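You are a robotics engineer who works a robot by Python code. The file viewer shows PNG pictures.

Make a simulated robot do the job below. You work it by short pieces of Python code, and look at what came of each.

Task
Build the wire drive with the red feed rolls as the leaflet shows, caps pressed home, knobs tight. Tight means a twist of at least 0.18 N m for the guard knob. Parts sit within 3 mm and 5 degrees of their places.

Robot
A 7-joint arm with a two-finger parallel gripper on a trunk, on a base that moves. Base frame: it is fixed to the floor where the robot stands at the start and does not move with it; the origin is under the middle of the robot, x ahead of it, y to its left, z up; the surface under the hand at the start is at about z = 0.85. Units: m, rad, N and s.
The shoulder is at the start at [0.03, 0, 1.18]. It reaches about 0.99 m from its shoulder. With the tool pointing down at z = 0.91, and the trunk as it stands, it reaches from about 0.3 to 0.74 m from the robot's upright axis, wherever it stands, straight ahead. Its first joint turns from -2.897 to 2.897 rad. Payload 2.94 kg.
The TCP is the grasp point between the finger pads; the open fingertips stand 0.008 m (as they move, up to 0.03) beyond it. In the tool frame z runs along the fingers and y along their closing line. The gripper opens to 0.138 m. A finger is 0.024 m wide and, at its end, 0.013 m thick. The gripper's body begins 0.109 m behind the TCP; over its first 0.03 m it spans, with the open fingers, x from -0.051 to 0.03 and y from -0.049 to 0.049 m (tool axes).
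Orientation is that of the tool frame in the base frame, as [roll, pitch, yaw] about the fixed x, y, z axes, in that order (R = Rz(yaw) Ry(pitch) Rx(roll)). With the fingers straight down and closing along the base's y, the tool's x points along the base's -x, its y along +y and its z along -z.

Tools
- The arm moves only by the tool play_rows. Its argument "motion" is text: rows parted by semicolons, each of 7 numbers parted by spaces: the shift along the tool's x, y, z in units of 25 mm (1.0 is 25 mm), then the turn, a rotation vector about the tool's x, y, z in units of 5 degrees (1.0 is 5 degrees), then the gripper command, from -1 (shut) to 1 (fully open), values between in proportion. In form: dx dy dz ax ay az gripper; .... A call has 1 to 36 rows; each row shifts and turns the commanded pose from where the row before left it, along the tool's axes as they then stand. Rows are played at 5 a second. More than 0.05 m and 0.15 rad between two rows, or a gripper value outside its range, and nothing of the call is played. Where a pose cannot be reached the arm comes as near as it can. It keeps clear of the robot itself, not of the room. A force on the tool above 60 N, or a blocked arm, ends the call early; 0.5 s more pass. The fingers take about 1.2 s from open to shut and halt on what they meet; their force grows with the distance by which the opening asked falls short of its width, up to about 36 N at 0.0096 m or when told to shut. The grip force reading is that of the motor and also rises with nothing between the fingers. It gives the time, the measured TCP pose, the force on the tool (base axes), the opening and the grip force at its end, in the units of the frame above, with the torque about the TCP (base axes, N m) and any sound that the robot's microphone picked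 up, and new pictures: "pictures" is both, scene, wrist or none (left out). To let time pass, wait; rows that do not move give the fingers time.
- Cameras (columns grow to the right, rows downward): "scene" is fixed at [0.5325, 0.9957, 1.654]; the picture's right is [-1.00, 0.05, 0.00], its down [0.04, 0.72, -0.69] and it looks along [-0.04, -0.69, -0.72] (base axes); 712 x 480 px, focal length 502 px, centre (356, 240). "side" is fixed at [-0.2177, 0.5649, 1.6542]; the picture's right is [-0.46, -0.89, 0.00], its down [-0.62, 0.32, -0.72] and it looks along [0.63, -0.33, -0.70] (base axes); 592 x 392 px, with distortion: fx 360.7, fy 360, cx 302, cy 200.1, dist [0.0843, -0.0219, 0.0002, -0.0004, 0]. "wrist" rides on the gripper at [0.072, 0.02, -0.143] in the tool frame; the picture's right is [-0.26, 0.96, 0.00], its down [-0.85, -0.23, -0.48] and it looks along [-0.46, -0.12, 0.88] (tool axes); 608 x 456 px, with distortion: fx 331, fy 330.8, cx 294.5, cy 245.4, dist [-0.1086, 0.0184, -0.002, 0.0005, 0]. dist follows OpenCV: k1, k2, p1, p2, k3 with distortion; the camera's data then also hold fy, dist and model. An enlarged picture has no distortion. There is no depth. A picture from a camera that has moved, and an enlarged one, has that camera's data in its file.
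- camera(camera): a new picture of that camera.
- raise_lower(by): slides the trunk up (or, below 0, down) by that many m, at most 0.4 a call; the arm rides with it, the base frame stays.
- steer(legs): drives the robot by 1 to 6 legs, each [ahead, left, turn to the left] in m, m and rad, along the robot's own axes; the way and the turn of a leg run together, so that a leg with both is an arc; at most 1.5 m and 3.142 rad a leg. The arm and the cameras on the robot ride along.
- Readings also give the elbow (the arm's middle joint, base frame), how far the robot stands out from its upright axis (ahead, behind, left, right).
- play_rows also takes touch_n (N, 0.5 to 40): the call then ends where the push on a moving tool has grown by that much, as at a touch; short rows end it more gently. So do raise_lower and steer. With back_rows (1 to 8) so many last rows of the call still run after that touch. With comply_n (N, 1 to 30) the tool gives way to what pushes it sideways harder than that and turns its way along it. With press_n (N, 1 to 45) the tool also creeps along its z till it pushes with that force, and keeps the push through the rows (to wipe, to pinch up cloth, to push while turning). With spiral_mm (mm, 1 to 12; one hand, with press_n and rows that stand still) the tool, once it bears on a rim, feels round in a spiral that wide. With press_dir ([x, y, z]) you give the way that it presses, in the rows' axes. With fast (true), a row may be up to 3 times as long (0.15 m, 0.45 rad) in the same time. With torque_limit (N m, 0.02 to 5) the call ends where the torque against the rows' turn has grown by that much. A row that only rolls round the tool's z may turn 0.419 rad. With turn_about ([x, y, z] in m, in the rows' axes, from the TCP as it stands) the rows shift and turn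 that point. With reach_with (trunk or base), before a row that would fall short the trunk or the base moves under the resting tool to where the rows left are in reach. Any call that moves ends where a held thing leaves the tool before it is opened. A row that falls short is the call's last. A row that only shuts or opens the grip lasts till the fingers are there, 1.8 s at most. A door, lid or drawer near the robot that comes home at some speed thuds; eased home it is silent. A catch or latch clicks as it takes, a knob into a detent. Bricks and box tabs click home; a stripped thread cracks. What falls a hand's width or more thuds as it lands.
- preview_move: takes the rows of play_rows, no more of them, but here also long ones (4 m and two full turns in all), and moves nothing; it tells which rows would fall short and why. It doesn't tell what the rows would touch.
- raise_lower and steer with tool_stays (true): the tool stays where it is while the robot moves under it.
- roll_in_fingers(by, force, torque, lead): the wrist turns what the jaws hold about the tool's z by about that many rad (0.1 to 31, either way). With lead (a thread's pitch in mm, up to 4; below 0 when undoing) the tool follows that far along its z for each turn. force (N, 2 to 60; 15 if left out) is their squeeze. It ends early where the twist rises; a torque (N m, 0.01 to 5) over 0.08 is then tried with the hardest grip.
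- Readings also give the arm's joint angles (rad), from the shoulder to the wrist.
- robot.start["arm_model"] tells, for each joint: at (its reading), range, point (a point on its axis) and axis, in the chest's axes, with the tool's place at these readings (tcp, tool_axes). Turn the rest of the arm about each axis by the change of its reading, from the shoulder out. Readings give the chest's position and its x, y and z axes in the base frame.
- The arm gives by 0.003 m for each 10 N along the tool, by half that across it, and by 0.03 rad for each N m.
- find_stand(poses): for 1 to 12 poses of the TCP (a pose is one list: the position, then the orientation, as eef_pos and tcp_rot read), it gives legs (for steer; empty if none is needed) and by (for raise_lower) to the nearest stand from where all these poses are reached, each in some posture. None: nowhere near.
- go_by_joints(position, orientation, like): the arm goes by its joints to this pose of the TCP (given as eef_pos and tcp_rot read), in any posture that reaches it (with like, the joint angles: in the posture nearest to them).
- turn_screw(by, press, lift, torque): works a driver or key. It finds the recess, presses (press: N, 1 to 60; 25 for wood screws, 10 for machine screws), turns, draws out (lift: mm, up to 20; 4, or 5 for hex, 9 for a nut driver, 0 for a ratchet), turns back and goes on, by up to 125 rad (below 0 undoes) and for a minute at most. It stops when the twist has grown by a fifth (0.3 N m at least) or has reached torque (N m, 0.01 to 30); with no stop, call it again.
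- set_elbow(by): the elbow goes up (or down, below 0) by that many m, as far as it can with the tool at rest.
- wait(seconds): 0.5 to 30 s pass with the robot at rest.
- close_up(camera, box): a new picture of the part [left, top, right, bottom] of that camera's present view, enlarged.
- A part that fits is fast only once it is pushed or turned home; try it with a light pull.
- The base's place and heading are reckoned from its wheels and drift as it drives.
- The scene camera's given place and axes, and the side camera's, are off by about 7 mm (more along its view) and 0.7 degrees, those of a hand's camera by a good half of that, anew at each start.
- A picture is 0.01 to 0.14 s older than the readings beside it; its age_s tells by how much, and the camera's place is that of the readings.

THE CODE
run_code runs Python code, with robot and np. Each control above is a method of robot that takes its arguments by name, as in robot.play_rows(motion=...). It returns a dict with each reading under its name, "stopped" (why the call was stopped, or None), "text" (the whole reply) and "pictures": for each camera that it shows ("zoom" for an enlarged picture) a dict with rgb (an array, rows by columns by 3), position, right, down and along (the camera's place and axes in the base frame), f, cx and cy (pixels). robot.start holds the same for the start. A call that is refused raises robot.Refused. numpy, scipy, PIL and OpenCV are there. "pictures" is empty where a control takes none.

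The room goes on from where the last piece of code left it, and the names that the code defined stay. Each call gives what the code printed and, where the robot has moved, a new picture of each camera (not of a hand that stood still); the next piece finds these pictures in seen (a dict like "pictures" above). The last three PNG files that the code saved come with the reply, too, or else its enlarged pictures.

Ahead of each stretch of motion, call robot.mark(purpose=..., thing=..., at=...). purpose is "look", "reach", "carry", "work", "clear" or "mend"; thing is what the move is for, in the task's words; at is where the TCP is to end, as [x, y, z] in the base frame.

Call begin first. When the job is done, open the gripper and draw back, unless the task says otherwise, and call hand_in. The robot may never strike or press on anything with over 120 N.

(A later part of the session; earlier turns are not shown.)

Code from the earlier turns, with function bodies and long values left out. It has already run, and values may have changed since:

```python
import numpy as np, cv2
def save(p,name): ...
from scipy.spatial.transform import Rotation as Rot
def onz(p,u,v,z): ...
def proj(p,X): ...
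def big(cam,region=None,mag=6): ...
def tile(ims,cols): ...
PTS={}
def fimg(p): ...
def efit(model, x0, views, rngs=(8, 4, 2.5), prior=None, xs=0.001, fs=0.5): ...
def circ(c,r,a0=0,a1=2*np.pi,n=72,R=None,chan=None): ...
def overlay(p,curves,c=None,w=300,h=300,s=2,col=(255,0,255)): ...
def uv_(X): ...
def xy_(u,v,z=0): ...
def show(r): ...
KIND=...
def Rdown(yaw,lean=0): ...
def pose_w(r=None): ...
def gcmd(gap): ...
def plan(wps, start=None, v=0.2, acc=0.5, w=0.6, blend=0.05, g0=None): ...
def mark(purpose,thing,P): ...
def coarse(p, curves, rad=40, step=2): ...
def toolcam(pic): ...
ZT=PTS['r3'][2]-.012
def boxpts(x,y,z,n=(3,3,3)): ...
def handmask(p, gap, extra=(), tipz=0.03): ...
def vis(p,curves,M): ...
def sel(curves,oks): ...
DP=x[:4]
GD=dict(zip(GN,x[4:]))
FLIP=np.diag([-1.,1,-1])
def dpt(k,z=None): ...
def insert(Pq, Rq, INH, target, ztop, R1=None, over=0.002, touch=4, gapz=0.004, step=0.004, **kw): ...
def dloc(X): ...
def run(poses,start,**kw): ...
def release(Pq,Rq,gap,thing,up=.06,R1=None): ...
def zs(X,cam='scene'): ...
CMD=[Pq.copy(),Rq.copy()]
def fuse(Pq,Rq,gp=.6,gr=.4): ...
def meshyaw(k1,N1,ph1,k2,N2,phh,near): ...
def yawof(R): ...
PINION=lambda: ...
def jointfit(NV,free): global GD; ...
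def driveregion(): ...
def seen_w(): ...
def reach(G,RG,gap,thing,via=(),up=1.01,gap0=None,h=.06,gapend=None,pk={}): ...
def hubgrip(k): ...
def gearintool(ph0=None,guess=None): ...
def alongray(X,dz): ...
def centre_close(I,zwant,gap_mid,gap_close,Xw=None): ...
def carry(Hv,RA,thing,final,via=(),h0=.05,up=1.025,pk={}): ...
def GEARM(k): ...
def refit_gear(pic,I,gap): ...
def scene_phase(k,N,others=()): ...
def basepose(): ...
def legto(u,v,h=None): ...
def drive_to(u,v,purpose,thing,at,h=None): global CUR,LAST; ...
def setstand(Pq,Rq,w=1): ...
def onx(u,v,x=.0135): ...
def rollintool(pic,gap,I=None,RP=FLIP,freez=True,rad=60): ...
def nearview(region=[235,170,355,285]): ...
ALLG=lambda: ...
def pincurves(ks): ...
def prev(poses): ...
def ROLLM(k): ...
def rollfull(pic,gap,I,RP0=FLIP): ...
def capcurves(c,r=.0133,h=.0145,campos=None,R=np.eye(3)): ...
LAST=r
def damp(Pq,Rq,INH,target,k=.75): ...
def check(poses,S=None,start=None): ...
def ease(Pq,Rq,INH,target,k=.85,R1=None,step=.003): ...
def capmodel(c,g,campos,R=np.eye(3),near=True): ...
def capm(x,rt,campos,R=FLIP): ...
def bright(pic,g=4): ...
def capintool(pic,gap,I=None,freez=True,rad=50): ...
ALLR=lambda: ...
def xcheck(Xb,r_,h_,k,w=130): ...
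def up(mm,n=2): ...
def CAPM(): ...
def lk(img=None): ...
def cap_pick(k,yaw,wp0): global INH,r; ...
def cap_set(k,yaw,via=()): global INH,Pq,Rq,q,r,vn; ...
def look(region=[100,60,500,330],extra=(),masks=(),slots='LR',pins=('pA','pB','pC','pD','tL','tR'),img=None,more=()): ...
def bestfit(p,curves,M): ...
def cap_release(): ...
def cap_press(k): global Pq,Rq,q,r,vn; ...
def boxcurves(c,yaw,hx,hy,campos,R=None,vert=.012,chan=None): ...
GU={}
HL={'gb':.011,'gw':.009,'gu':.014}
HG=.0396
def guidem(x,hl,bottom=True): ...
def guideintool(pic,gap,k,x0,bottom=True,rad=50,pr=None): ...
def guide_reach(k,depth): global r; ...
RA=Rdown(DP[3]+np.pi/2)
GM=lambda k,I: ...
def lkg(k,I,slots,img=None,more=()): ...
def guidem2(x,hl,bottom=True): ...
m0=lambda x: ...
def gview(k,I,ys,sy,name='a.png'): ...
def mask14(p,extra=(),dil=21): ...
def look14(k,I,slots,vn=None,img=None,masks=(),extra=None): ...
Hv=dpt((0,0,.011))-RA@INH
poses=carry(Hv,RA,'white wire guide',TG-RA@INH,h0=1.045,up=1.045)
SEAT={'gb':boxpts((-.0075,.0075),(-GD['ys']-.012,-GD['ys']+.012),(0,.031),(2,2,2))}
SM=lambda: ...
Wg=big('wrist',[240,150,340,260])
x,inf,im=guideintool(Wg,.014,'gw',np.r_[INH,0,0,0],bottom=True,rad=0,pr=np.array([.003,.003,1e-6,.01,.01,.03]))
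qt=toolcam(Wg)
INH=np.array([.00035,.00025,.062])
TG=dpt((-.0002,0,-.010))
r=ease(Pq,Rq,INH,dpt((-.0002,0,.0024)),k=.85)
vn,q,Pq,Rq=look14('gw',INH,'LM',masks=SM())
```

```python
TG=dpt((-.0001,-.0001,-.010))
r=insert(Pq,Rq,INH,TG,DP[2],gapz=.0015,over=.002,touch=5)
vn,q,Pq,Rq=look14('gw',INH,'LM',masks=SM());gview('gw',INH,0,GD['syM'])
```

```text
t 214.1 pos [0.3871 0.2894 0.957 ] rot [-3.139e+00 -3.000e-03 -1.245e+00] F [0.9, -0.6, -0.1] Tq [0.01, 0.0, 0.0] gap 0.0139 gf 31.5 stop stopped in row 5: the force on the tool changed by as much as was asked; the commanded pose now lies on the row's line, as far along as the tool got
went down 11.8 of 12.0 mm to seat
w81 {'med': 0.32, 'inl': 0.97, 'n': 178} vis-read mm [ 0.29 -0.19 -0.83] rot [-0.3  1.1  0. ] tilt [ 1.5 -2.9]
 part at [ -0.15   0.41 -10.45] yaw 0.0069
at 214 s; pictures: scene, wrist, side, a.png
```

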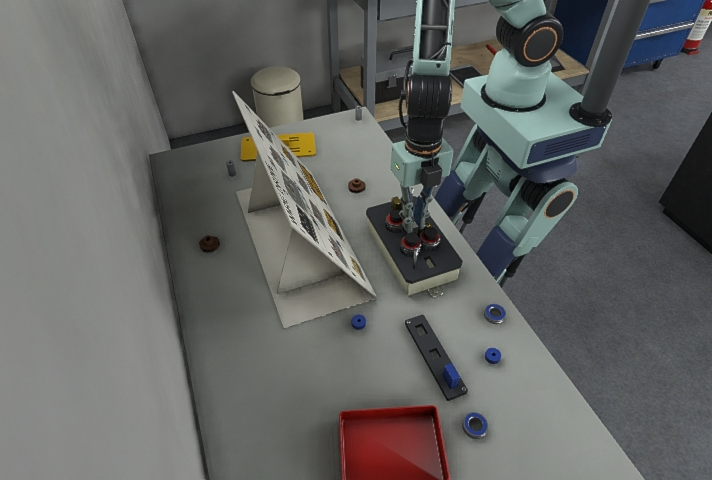

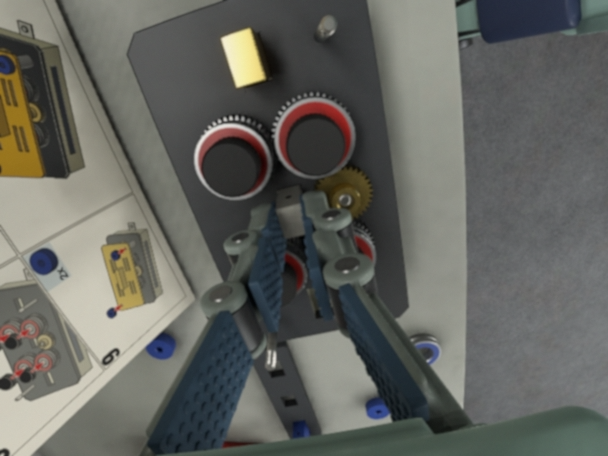

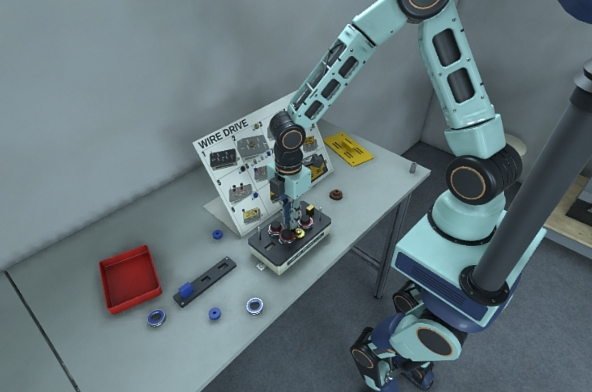

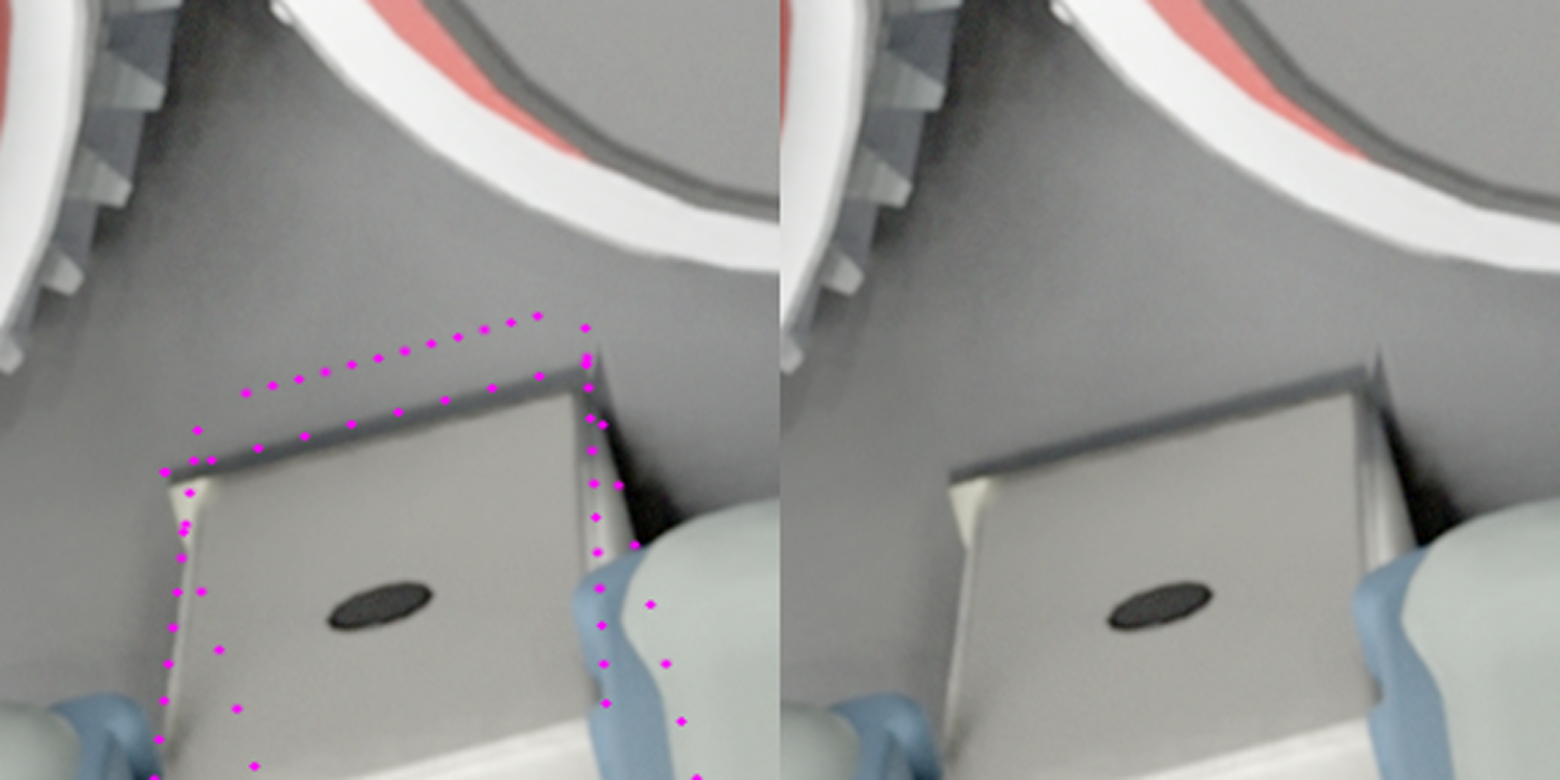

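```python
fuse(Pq,Rq)
SEAT['gw']=boxpts((-.0075,.0075),(-.01,.01),(0,.031),(2,2,2))
r=release(CMD[0],CMD[1],.0185,'white wire guide');show(r)
guide_reach('gu',.010)
Wg=big('wrist',[230,130,360,280]);fimg(Wg)
Pm,Rm=pose_w();exp_=Rm.T@(np.r_[GU['gu'][:2],GU['gu'][2]-HG]-Pm);print(exp_*1000,Pm,CMD[0])
x,inf,im=guideintool(Wg,LAST['finger_gap'],'gu',np.r_[exp_,0,0,0],bottom=False,rad=50,pr=np.array([.003,.003,1e-6,.001,.001,.03]))
save(cv2.resize(im,None,fx=1.5,fy=1.5),'a.png')
```

```text
actual-cmd [-0.28 -0.68 -0.83] [-2.3 -2.4  6.9]
t 214.7 pos [0.387  0.2894 0.957 ] rot [-3.139e+00 -3.000e-03 -1.245e+00] F [1.6, -0.2, -0.2] Tq [0.03, 0.0, -0.01] gap 0.0181 gf 0.0 stop None
rows 14 clear: hand-leaflet 0.097 at [0.461 0.145 0.96 ] forearm-leaflet 0.245 wall 0.371 reach 0.415..0.664 elbow out 0.150
every row is in reach
t 217.9 pos [0.359  0.5947 0.9088] rot [ 3.138e+00  2.000e-03 -1.244e+00] F [-0.1, 0.2, -0.5] Tq [-0.01, -0.03, 0.0] gap 0.0328 gf 0.0 stop None
 rows 14 err mm [-0.89 -0.02 -0.11] rot err [0.7 4.1 5. ] elbow [0.383 0.142 1.288] J [-0.59, 1.201, 0.695, 0.955, -0.696, 1.187, -0.394]
[ 0.39232125 -1.05852431 59.48242523] [0.35540821 0.59343119 0.9088    ] [0.35629583 0.5934549  0.90891349]
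guide in tool [  0.52  -1.07  59.48 -12.94  36.23   4.44] 0.82 0.23
at 218 s; pictures: scene, wrist, side, a.png
```

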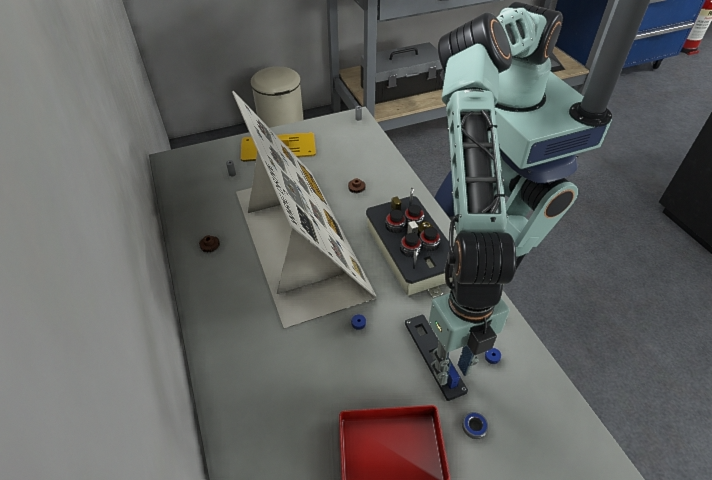

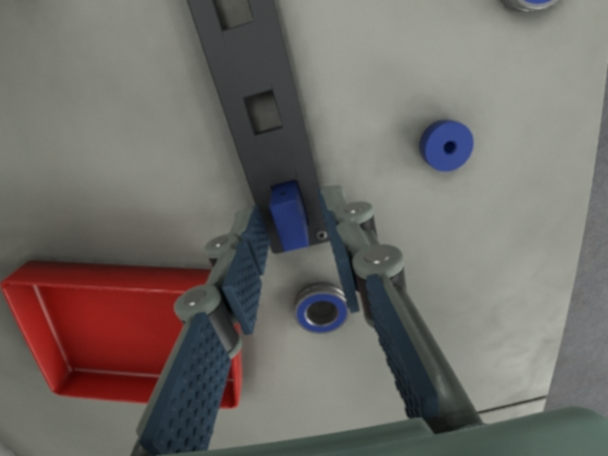

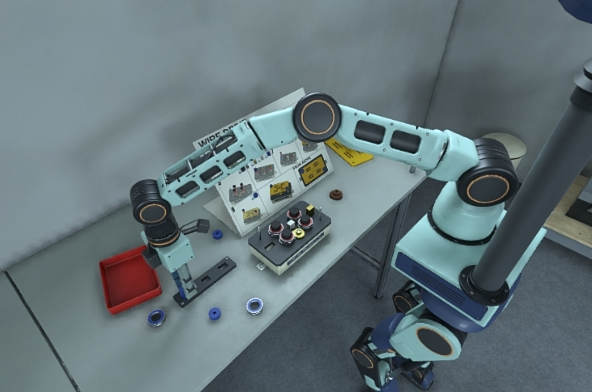

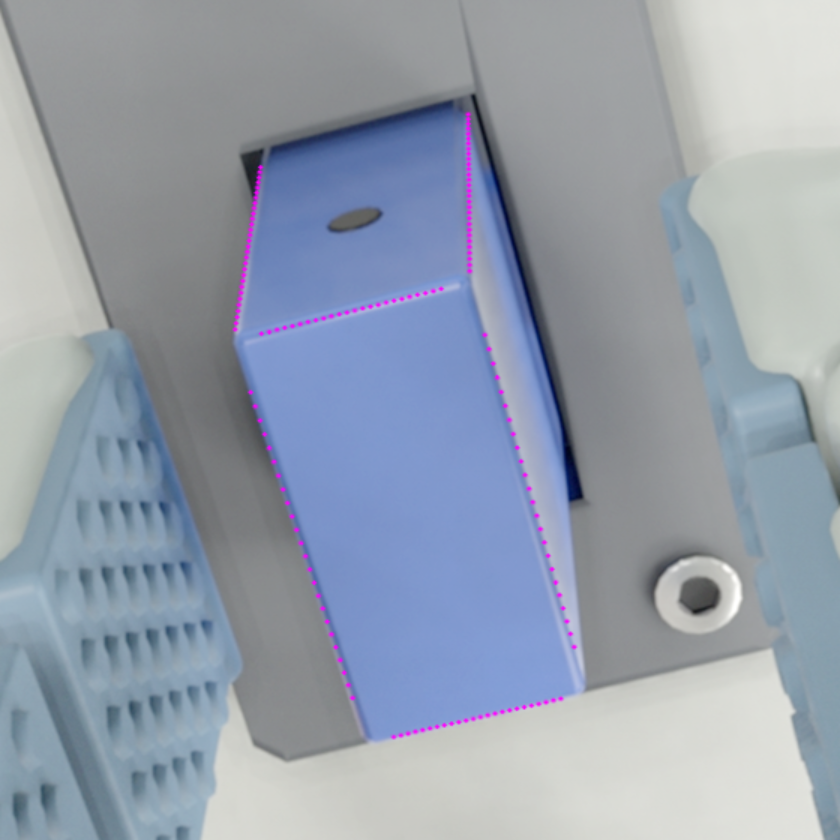

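```python
r=centre_close(np.array([-.0005,-.0010,.0596]),.0596,.020,.004)
Wg=big('wrist',[230,130,360,280]);fimg(Wg)
x,inf,im=guideintool(Wg,LAST['finger_gap'],'gu',np.r_[0,.00023,.0596,0,0,0],bottom=False,rad=0,pr=np.array([.003,.003,1e-6,.001,.001,.03]))
assert abs(r['finger_gap']-.014)<.001 and abs(x[0])<.003
INH=np.array([x[0],.0002,.0597]);TG=dpt((0,GD['ys'],-.010))
Hv=dpt((0,GD['ys'],.010))-RA@INH
poses=carry(Hv,RA,'blue wire guide',TG-RA@INH,h0=1.04,up=1.04);prev(poses)
for P,R,g in poses: print(dloc(P+R@INH).round(0),end=' ')
r=run(poses,CMD);assert not r['stopped']
vn,q,Pq,Rq=look14('gu',INH,'L',masks=SM(),img='b.png')
Wg=big('wrist',[240,140,340,265]);fimg(Wg)
x,inf,im=guideintool(Wg,.014,'gu',np.r_[INH,0,0,0],bottom=True,rad=0,pr=np.array([.003,.003,1e-6,.01,.01,.03]))
qt=toolcam(bright(Wg));save(cv2.resize(overlay(qt,guidem(np.r_[INH,0,0,0],HL['gu'],True),INH-[0,0,.02],w=480,h=620,s=1),None,fx=2,fy=2),'a.png')
```

```text
t 218.7 pos [0.3592 0.5956 0.9092] rot [ 3.138  0.    -1.248] F [0.0, 0.3, -0.3] Tq [-0.02, -0.03, 0.04] gap 0.014 gf 34.1 stop None
guide in tool [-4.800e-01 -9.300e-01  5.960e+01  4.000e-02  8.000e-02  7.686e+01] 0.48 1.04
rows 13 clear: hand-leaflet 0.104 at [0.461 0.224 0.974] forearm-leaflet 0.252 wall 0.369 reach 0.461..0.669 elbow out 0.173
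every row is in reach
[ 71. 301. -49.] [ 71. 301. -28.] [ 71. 301.   5.] [ 70. 298.  45.] [ 62. 274.  72.] [ 50. 237.  76.] [ 38. 200.  76.] [ 26. 162.  76.] [ 14. 125.  76.] [ 3. 89. 68.] [ 0. 80. 37.] [ 0. 80. 17.] [ 0. 80. 10.] t 221.7 pos [0.3644 0.3632 0.9749] rot [-3.141  0.    -1.256] F [0.3, 0.2, -0.6] Tq [0.03, 0.0, 0.0] gap 0.014 gf 34.5 stop None
 rows 13 err mm [ 1.47 -0.62  0.57] rot err [ 0.2 -0.6 -4.2] elbow [ 0.343 -0.031  1.458] J [-0.049, 0.637, 0.822, 1.927, -0.62, 0.852, -0.37]
w82 {'med': 0.12, 'inl': 1.0, 'n': 83} vis-read mm [-1.71  0.16 -0.06] rot [-1.4 -3.3  1.1] tilt [ 3.3 -2.4]
 part at [-0.18 79.45 10.51] yaw -0.0031
guide in tool [ -0.71  -0.07  59.7   17.45  -0.2  -23.98] 0.73 0.48
at 222 s; pictures: scene, wrist, side, a.png
```

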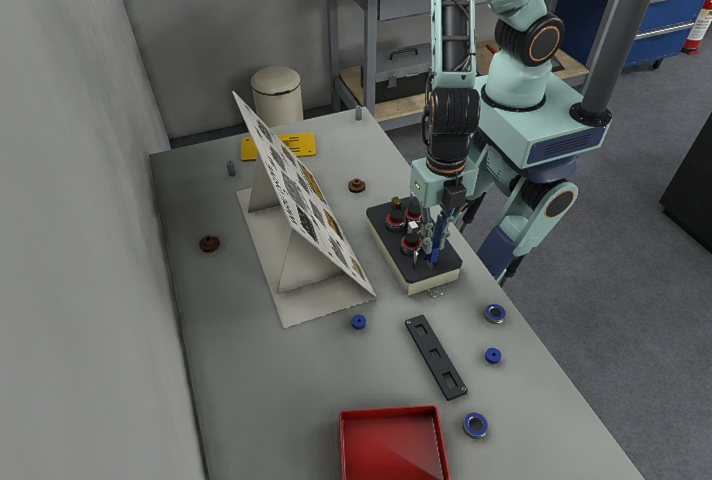

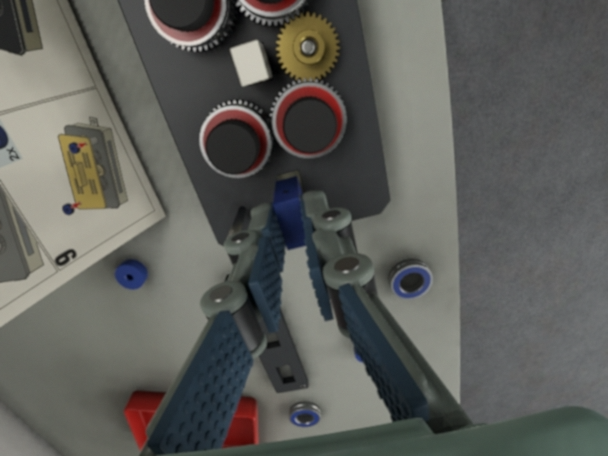

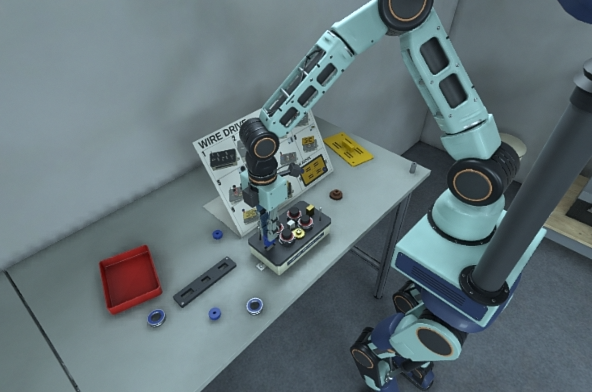

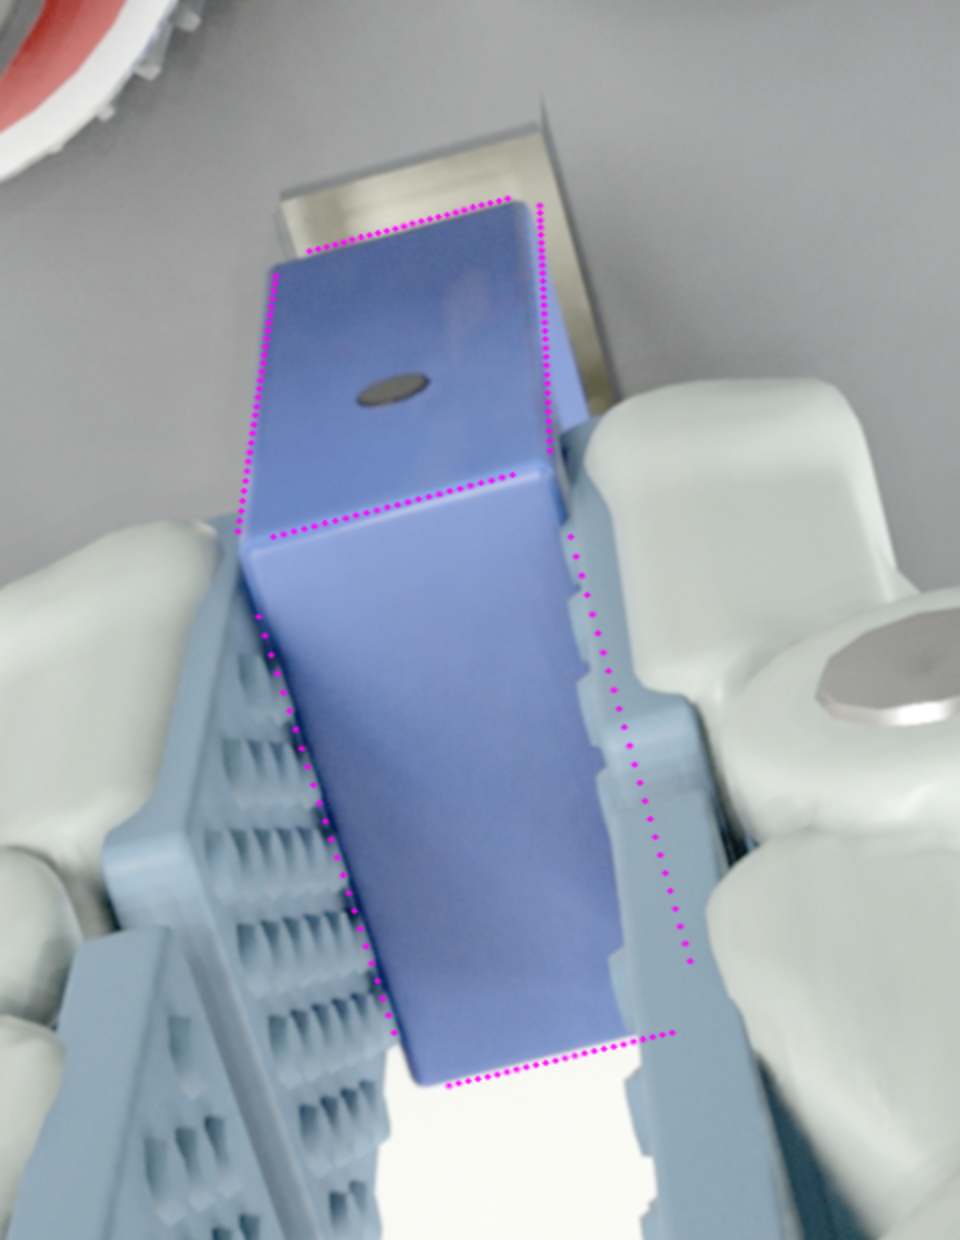

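```python
INH=np.array([-.00055,-.00015,.0597]);print(dloc(Pq+Rq@INH))
r=ease(Pq,Rq,INH,dpt((-.0001,GD['ys'],.0024)),k=.85)
vn,q,Pq,Rq=look14('gu',INH,'L',masks=SM(),img='b.png');gview('gu',INH,GD['ys'],GD['syL'])
```

```text
[ 0.16723717 79.52096139 10.51009607]
t 222.7 pos [0.3613 0.3635 0.9669] rot [ 3.141e+00 -1.000e-03 -1.254e+00] F [0.2, 1.2, 0.2] Tq [-0.02, 0.01, 0.02] gap 0.014 gf 33.6 stop None
w83 {'med': 0.15, 'inl': 0.95, 'n': 80} vis-read mm [ 0.5  -0.17 -1.03] rot [-1.4 -3.   0.2] tilt [ 1.8 -3.3]
 part at [-0.79 79.7   1.54] yaw -0.002
at 223 s; pictures: scene, wrist, side, a.png
```

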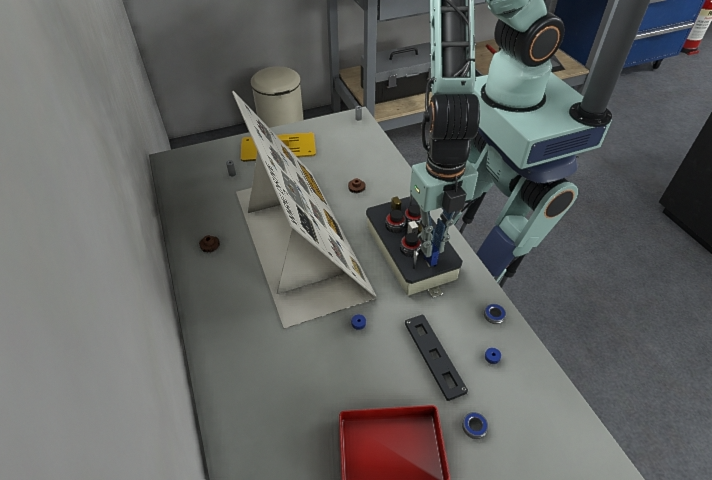

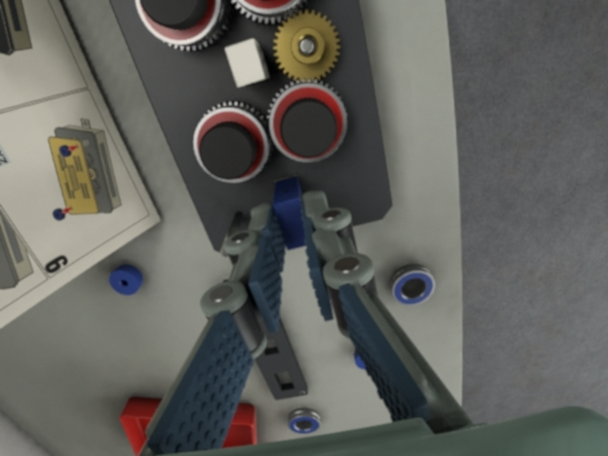

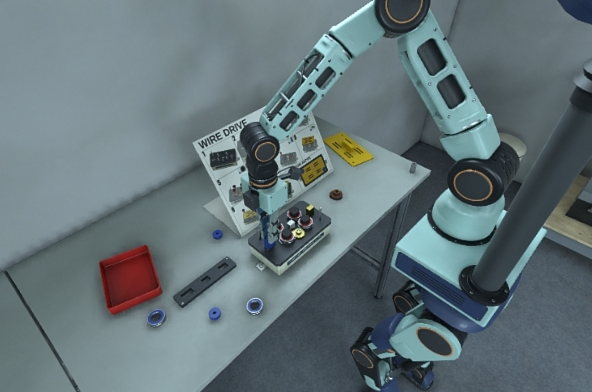

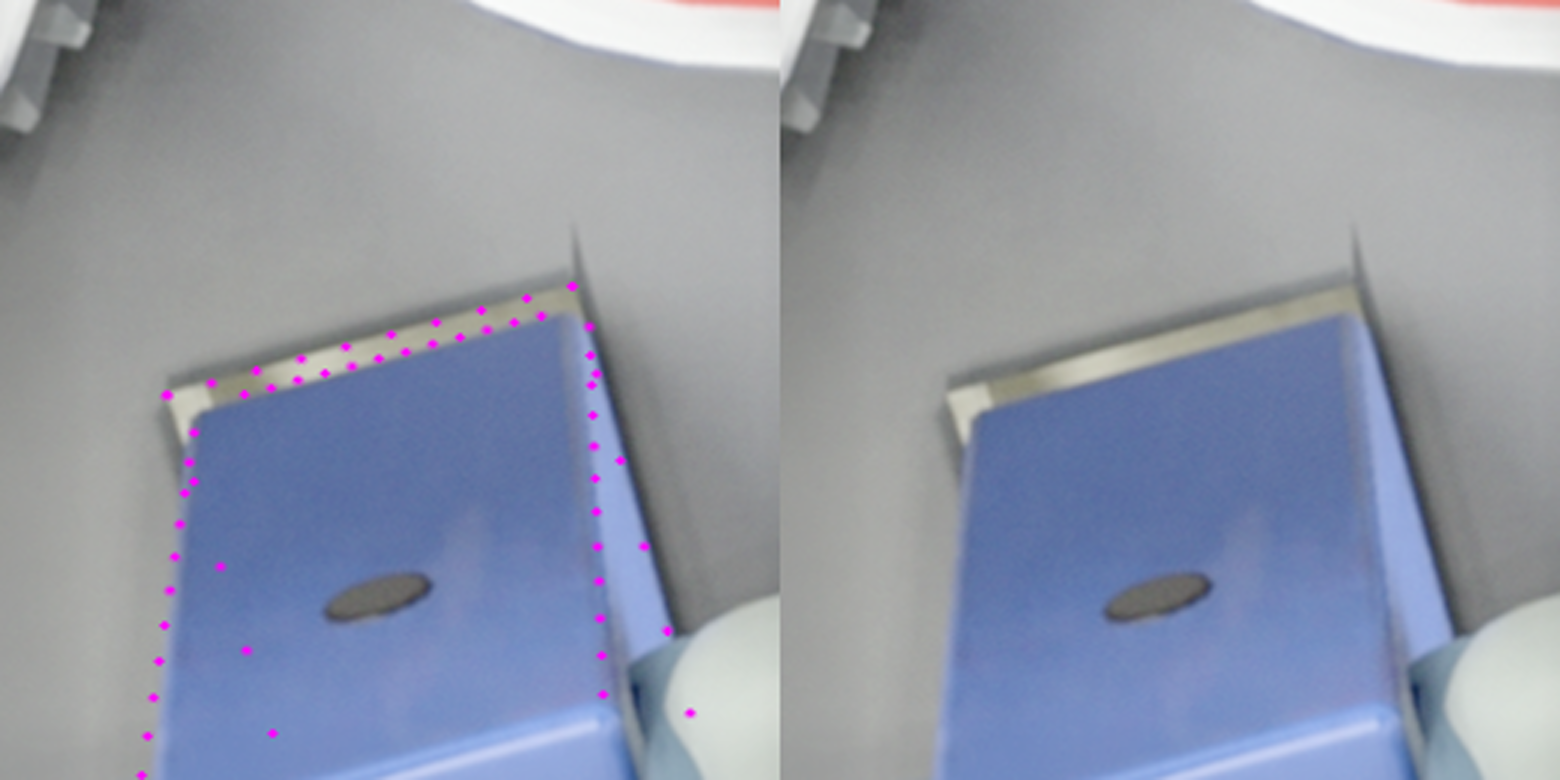

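```python
TG=dpt((-.0001,GD['ys']-.0001,-.010))
r=insert(Pq,Rq,INH,TG,DP[2],gapz=.0012,over=.002,touch=5)
vn,q,Pq,Rq=look14('gu',INH,'L',masks=SM());gview('gu',INH,GD['ys'],GD['syL'])
```

```text
t 224.1 pos [0.362  0.3631 0.9543] rot [ 3.141e+00  1.000e-03 -1.254e+00] F [-1.0, 0.9, -0.4] Tq [0.02, 0.02, -0.01] gap 0.014 gf 34.7 stop None
went down 12.6 of 11.5 mm to seat
w84 {'med': 0.14, 'inl': 0.97, 'n': 90} vis-read mm [ 0.62  0.75 -0.86] rot [-2.3 -1.  -0.2] tilt [-0.4 -1.5]
 part at [ 3.000e-02  8.004e+01 -1.089e+01] yaw -0.0024
at 224 s; pictures: scene, wrist, side, a.png
```

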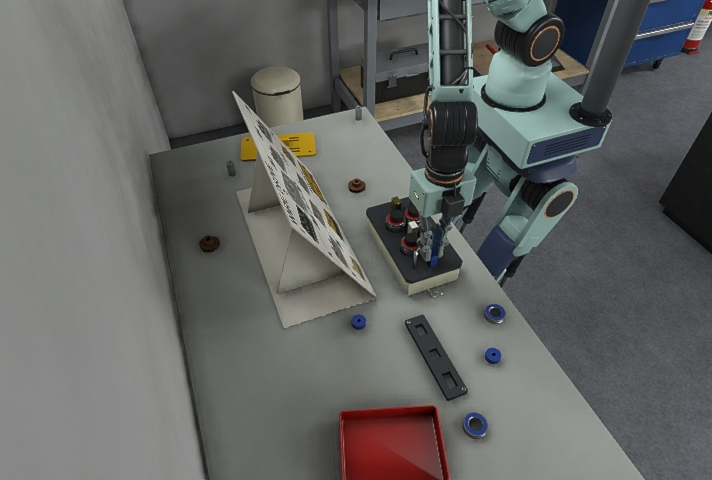

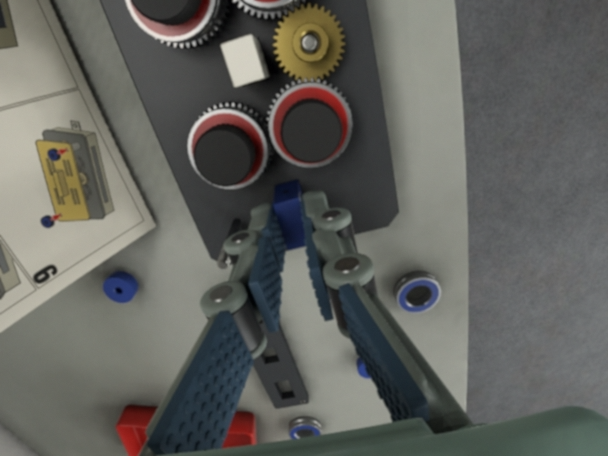

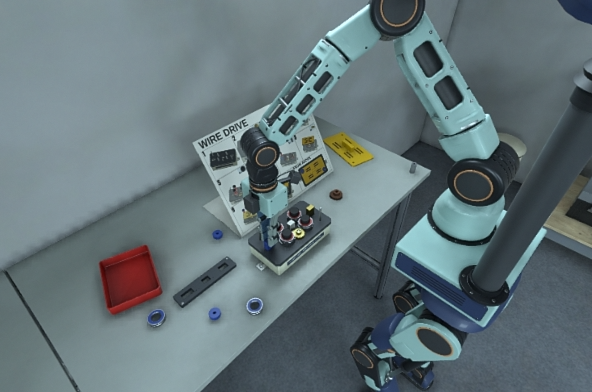

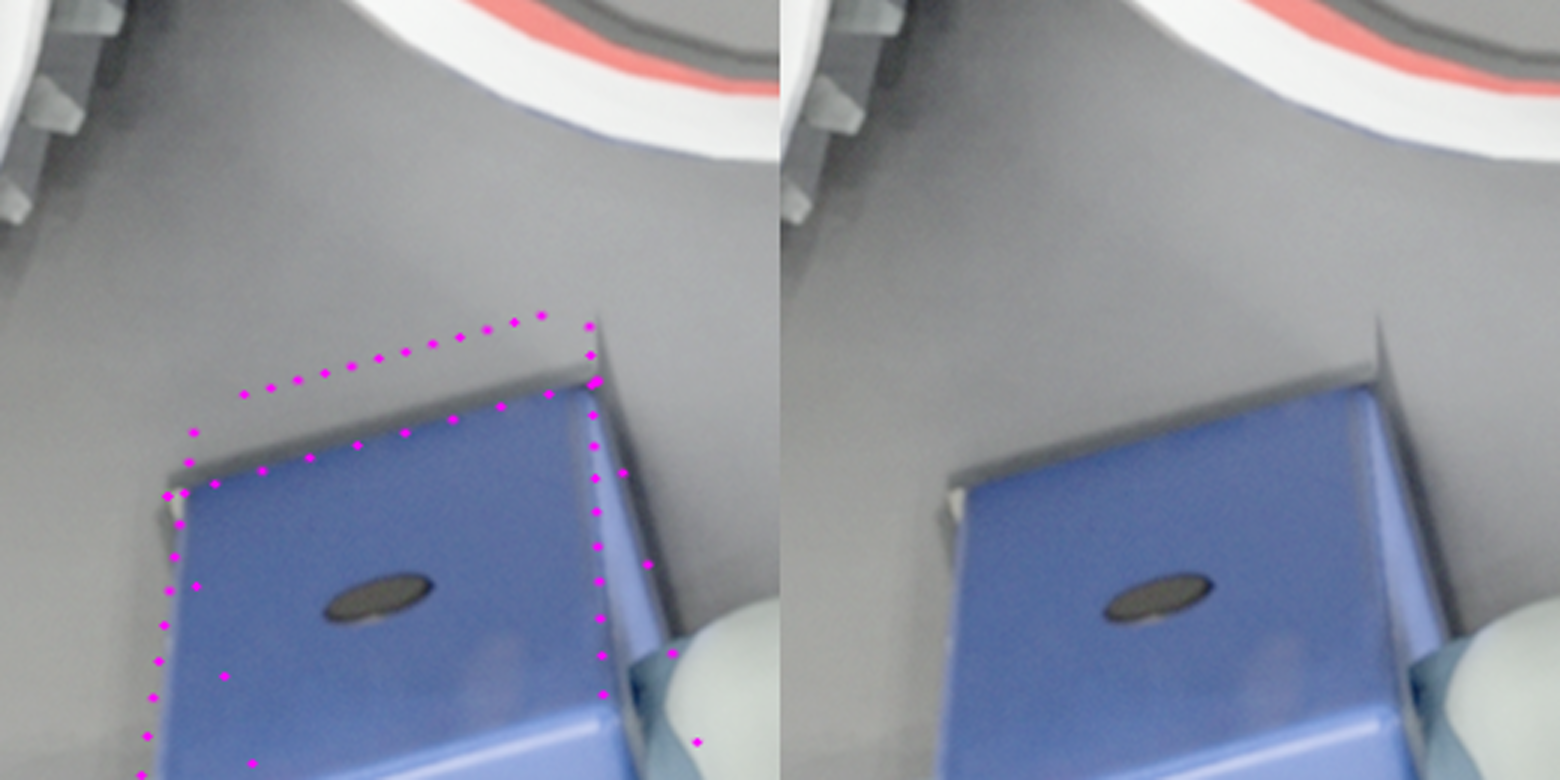

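```python
print({k:(np.round(v[:3],4),uv_(np.array(v[:3])).round(4)) for k,v in PTS.items() if k in('s1','s2','gh1','gh2','k1','k2')})
print(KIND)
```

```text
{'k1': (array([0.5078, 0.4669, 0.864 ]), array([0.633 , 0.2743, 0.864 ])), 'k2': (array([0.271 , 0.5504, 0.8639]), array([0.4367, 0.4308, 0.8639])), 's2': (array([ 0.4739, -0.227 ,  0.8871]), array([ 0.3731, -0.3701,  0.8871])), 'gh1': (array([ 0.6102, -0.0738,  0.8555]), array([ 0.5521, -0.2701,  0.8555])), 'gh2': (array([ 0.7788, -0.1332,  0.8555]), array([ 0.6918, -0.3815,  0.8555])), 's1': (array([0.8037, 0.0039, 0.8873]), array([ 0.7604, -0.2602,  0.8873]))}
{'roll': [(0.0178, array([ 1. , -0.5, -0.5])), (0.0122, array([-1. ,  0.5,  0.5]))], 'broll': [(0.0178, array([-0.5, -0.5,  1. ])), (0.0122, array([ 0.5,  0.5, -1. ]))], 'knob': [(0.0137, None), (0.004, None)], 'gear': [(0.0109, None), (0.0059, None)], 'brass': [(0.0079, None), (0.0049, None)], 'pin': [(0.0036, array([0.33333333, 0.33333333, 0.33333333]))], 'spin': [(0.0028, array([0.33333333, 0.33333333, 0.33333333]))], 'stud': [(0.002, array([0.33333333, 0.33333333, 0.33333333]))], 'spacer': [(0.0088, None), (0.0042, None)], 'hole': [(0.0036, array([-0.33333333, -0.33333333, -0.33333333]))], 'screw': [(0.0036, None), (0.002, None)]}
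at 224 s; pictures: none, as the robot has not moved
```

```python
ims=[]
for k in('s2','s1'):
    Xb=np.r_[PTS[k][:2],ZT]
    for cam in('scene','side'):
        ps=zs(Xb+[0,0,.02],cam);ims.append(overlay(ps,[circ(Xb,.009,n=30),circ(PTS[k],.009,n=30)],Xb+[0,0,.02],160,160,3))
save(tile(ims,4),'a.png')
GC=(PTS['gh1']+PTS['gh2'])/2;print('guard centre',uv_(GC),'hole dist',np.linalg.norm(PTS['gh1']-PTS['gh2']),np.hypot(2*GD['tx'],2*GD['ty']))
ims=[]
for cam in('scene','side'):
    ps=zs(GC,cam);ims.append(overlay(ps,[circ(PTS['gh1'],.0036,n=12),circ(PTS['gh2'],.0036,n=12)],GC,640,420,1));print(ps['rgb'].shape)
save(cv2.resize(tile(ims,2),None,fx=1.5,fy=1.5),'b.png')
fuse(Pq,Rq)
RS=Rdown(DP[3]);G=np.r_[PTS['s2'][:2],PTS['s2'][2]+.016]
wp=[(np.r_[CMD[0][:2],1.02],CMD[1],gcmd(.0185)),(xy_(.465,-.07,1.02),Rdown(DP[3]+.7),gcmd(.03)),(np.r_[G[:2],.99],RS,gcmd(.040)),(G,RS,gcmd(.036))]
poses=plan(wp,start=CMD,acc=.35,w=.7,v=.22,g0=gcmd(.0185));check(poses);prev(poses)
```

```text
guard centre [ 0.62197754 -0.32582064  0.85552143] hole dist 0.17869763574201095 0.178436200222322
(480, 712, 3)
(393, 592, 3)
actual-cmd [-0.51 -0.68  0.76] [-1.5 -0.1 -2.4]
rows 21 clear: hand-leaflet 0.095 at [0.461 0.224 0.956] forearm-leaflet 0.245 wall 0.429 reach 0.357..0.463 elbow out 0.094
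every row is in reach
at 224 s; pictures: scene, wrist, side, a.png, b.png
```

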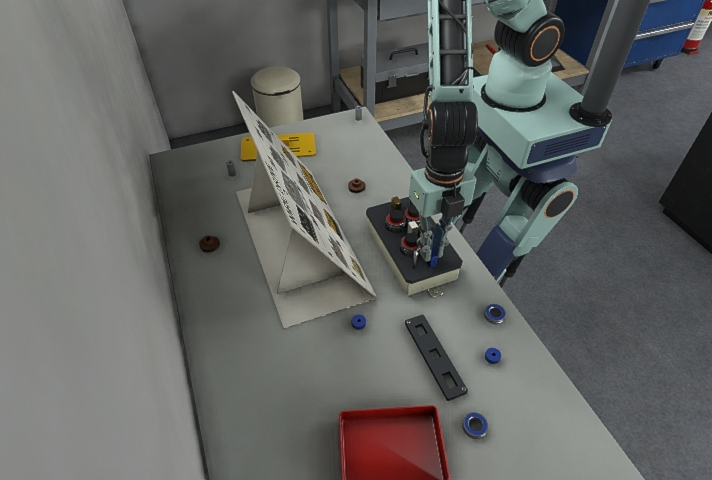

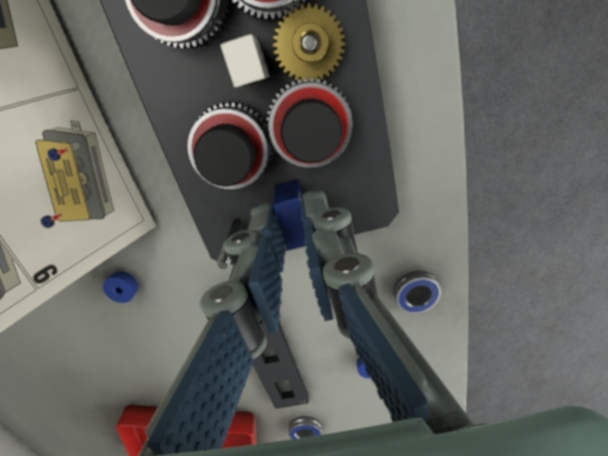

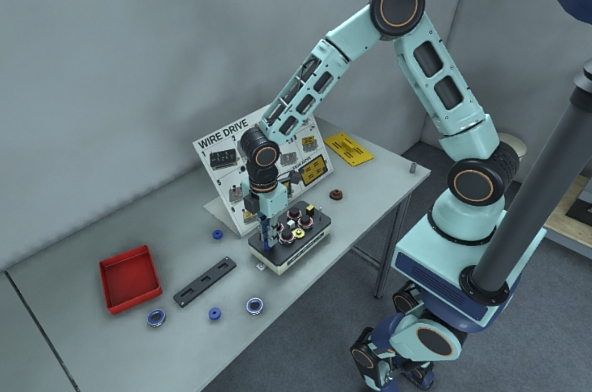

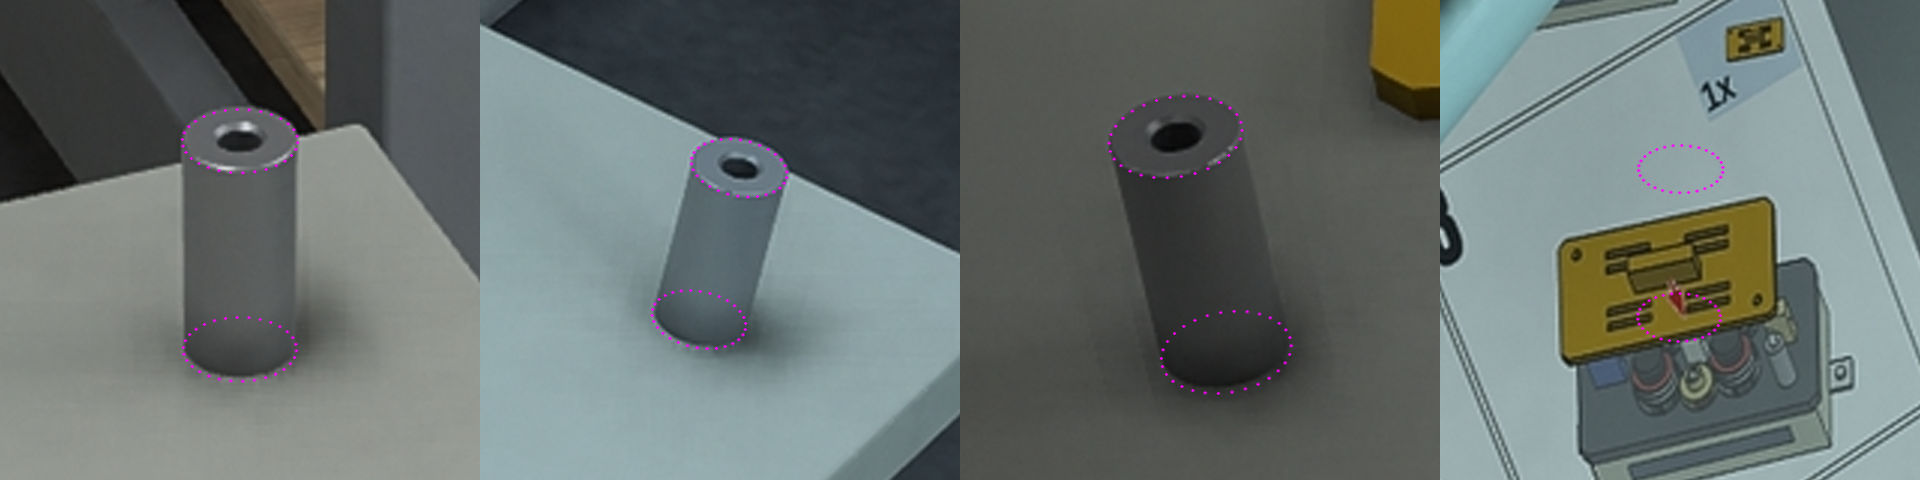

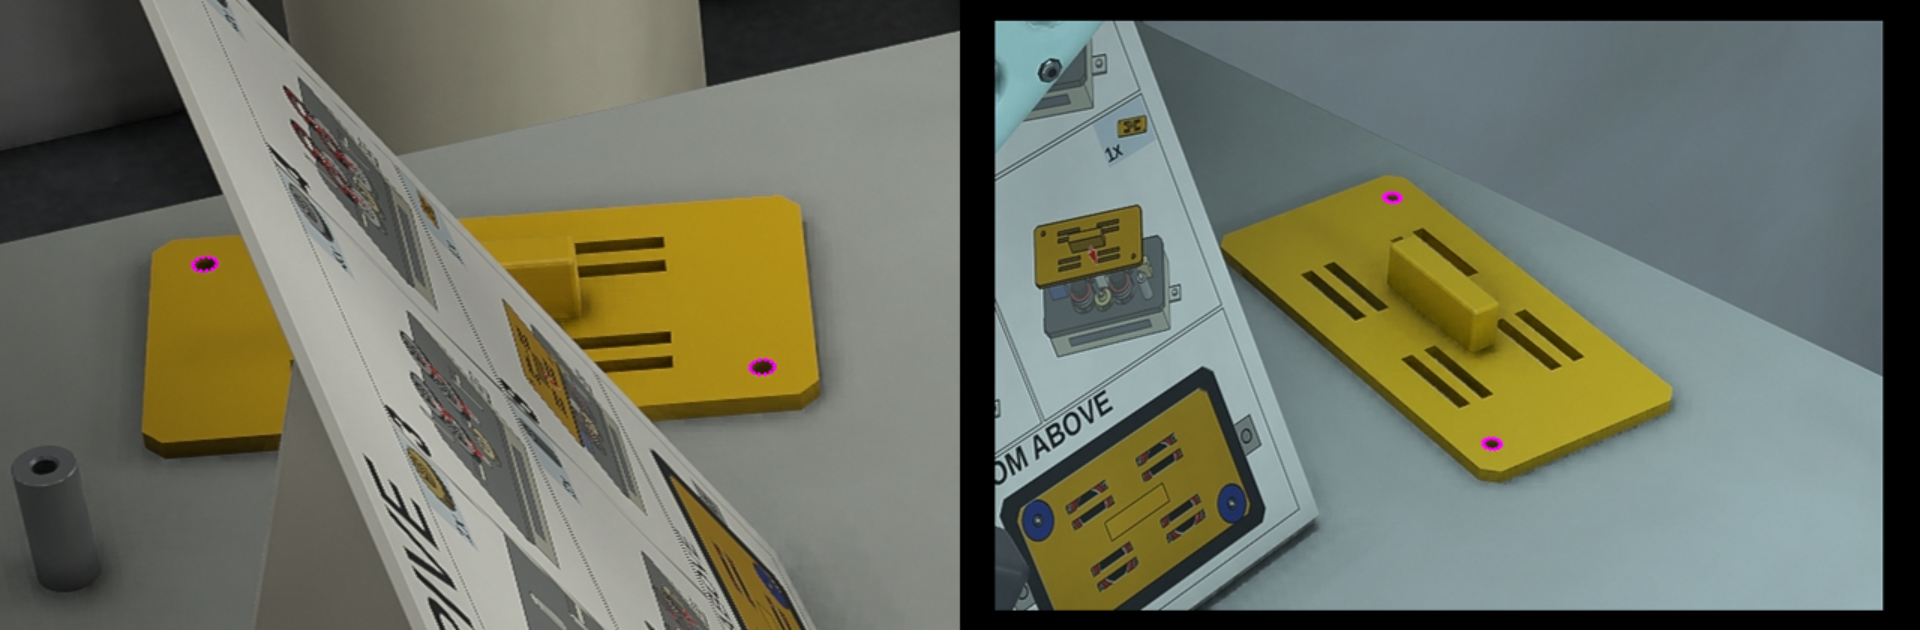

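```python
SEAT['gu']=boxpts((-.0075,.0075),(GD['ys']-.0145,GD['ys']+.0145),(0,.031),(2,2,2))
r=release(CMD[0],CMD[1],.0185,'blue wire guide');show(r)
poses=plan(wp,start=CMD,acc=.35,w=.7,v=.22)
mark('reach','spacer',G);r=run(poses,CMD);assert not r['stopped']
HS=.038
def spacerm(x,bottom=True):
    R=Rot.from_rotvec([x[3],x[4],0]).as_matrix()@FLIP;c=np.array(x[:3]);out=[circ(c+R@[0,0,HS-.0003],.00885,n=72,R=R),circ(c+R@[0,0,HS],.0042,n=36,R=R)]
    return out
def spacerintool(pic,gap,x0,rad=50):
    qt=toolcam(pic);M=handmask(pic,gap+.003);x0=np.array(x0,float)
    if rad:
        d=coarse(qt,sel(spacerm(x0),vis(qt,spacerm(x0),M)),rad);top=x0[:3]-[0,0,HS];x0[:3]=onz(qt,*(proj(qt,top)+d),top[2])+[0,0,HS]
    oks=vis(qt,spacerm(x0),M);f=lambda y:np.r_[y,x0[2:]]
    y,inf=efit(lambda y,i:sel(spacerm(f(y)),oks),x0[:2],[qt],rngs=(8,4,2.5));x=f(y)
    print('spacer in tool',(x*1000).round(2),round(inf['inl'],2),round(inf['med'],2))
    return x,inf,overlay(qt,sel(spacerm(x),oks)+[circ(x[:3],.009,n=40)],x[:3]-[0,0,.024],w=480,h=520,s=1)
Wg=big('wrist',[230,140,360,280]);fimg(Wg)
Pm,Rm=pose_w();exp_=Rm.T@(np.r_[PTS['s2'][:2],ZT]-Pm);print(exp_*1000)
x,inf,im=spacerintool(Wg,LAST['finger_gap'],np.r_[exp_,0,0]);save(cv2.resize(im,None,fx=2,fy=2),'a.png')
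```

```text
t 224.9 pos [0.3623 0.3627 0.9543] rot [ 3.141e+00  1.000e-03 -1.254e+00] F [-0.2, -0.6, -0.5] Tq [0.0, 0.0, -0.01] gap 0.018 gf 0.1 stop None
t 229.5 pos [ 0.4687 -0.2286  0.8983] rot [-3.141e+00  1.000e-03 -2.820e+00] F [-0.1, -1.0, -0.4] Tq [-0.02, 0.02, 0.01] gap 0.037 gf 0.0 stop None
 rows 21 err mm [ 1.75 -1.35 -4.76] rot err [-0.2 -1.1  2.6] elbow [ 0.216 -0.259  1.464] J [1.093, 0.576, 0.281, 2.124, -0.33, 0.482, -0.567]
[ 1.2588856   1.87614255 49.0080751 ]
spacer in tool [ 0.14  0.75 49.01  0.    0.  ] 0.57 0.75
at 230 s; pictures: scene, wrist, side, a.png
```

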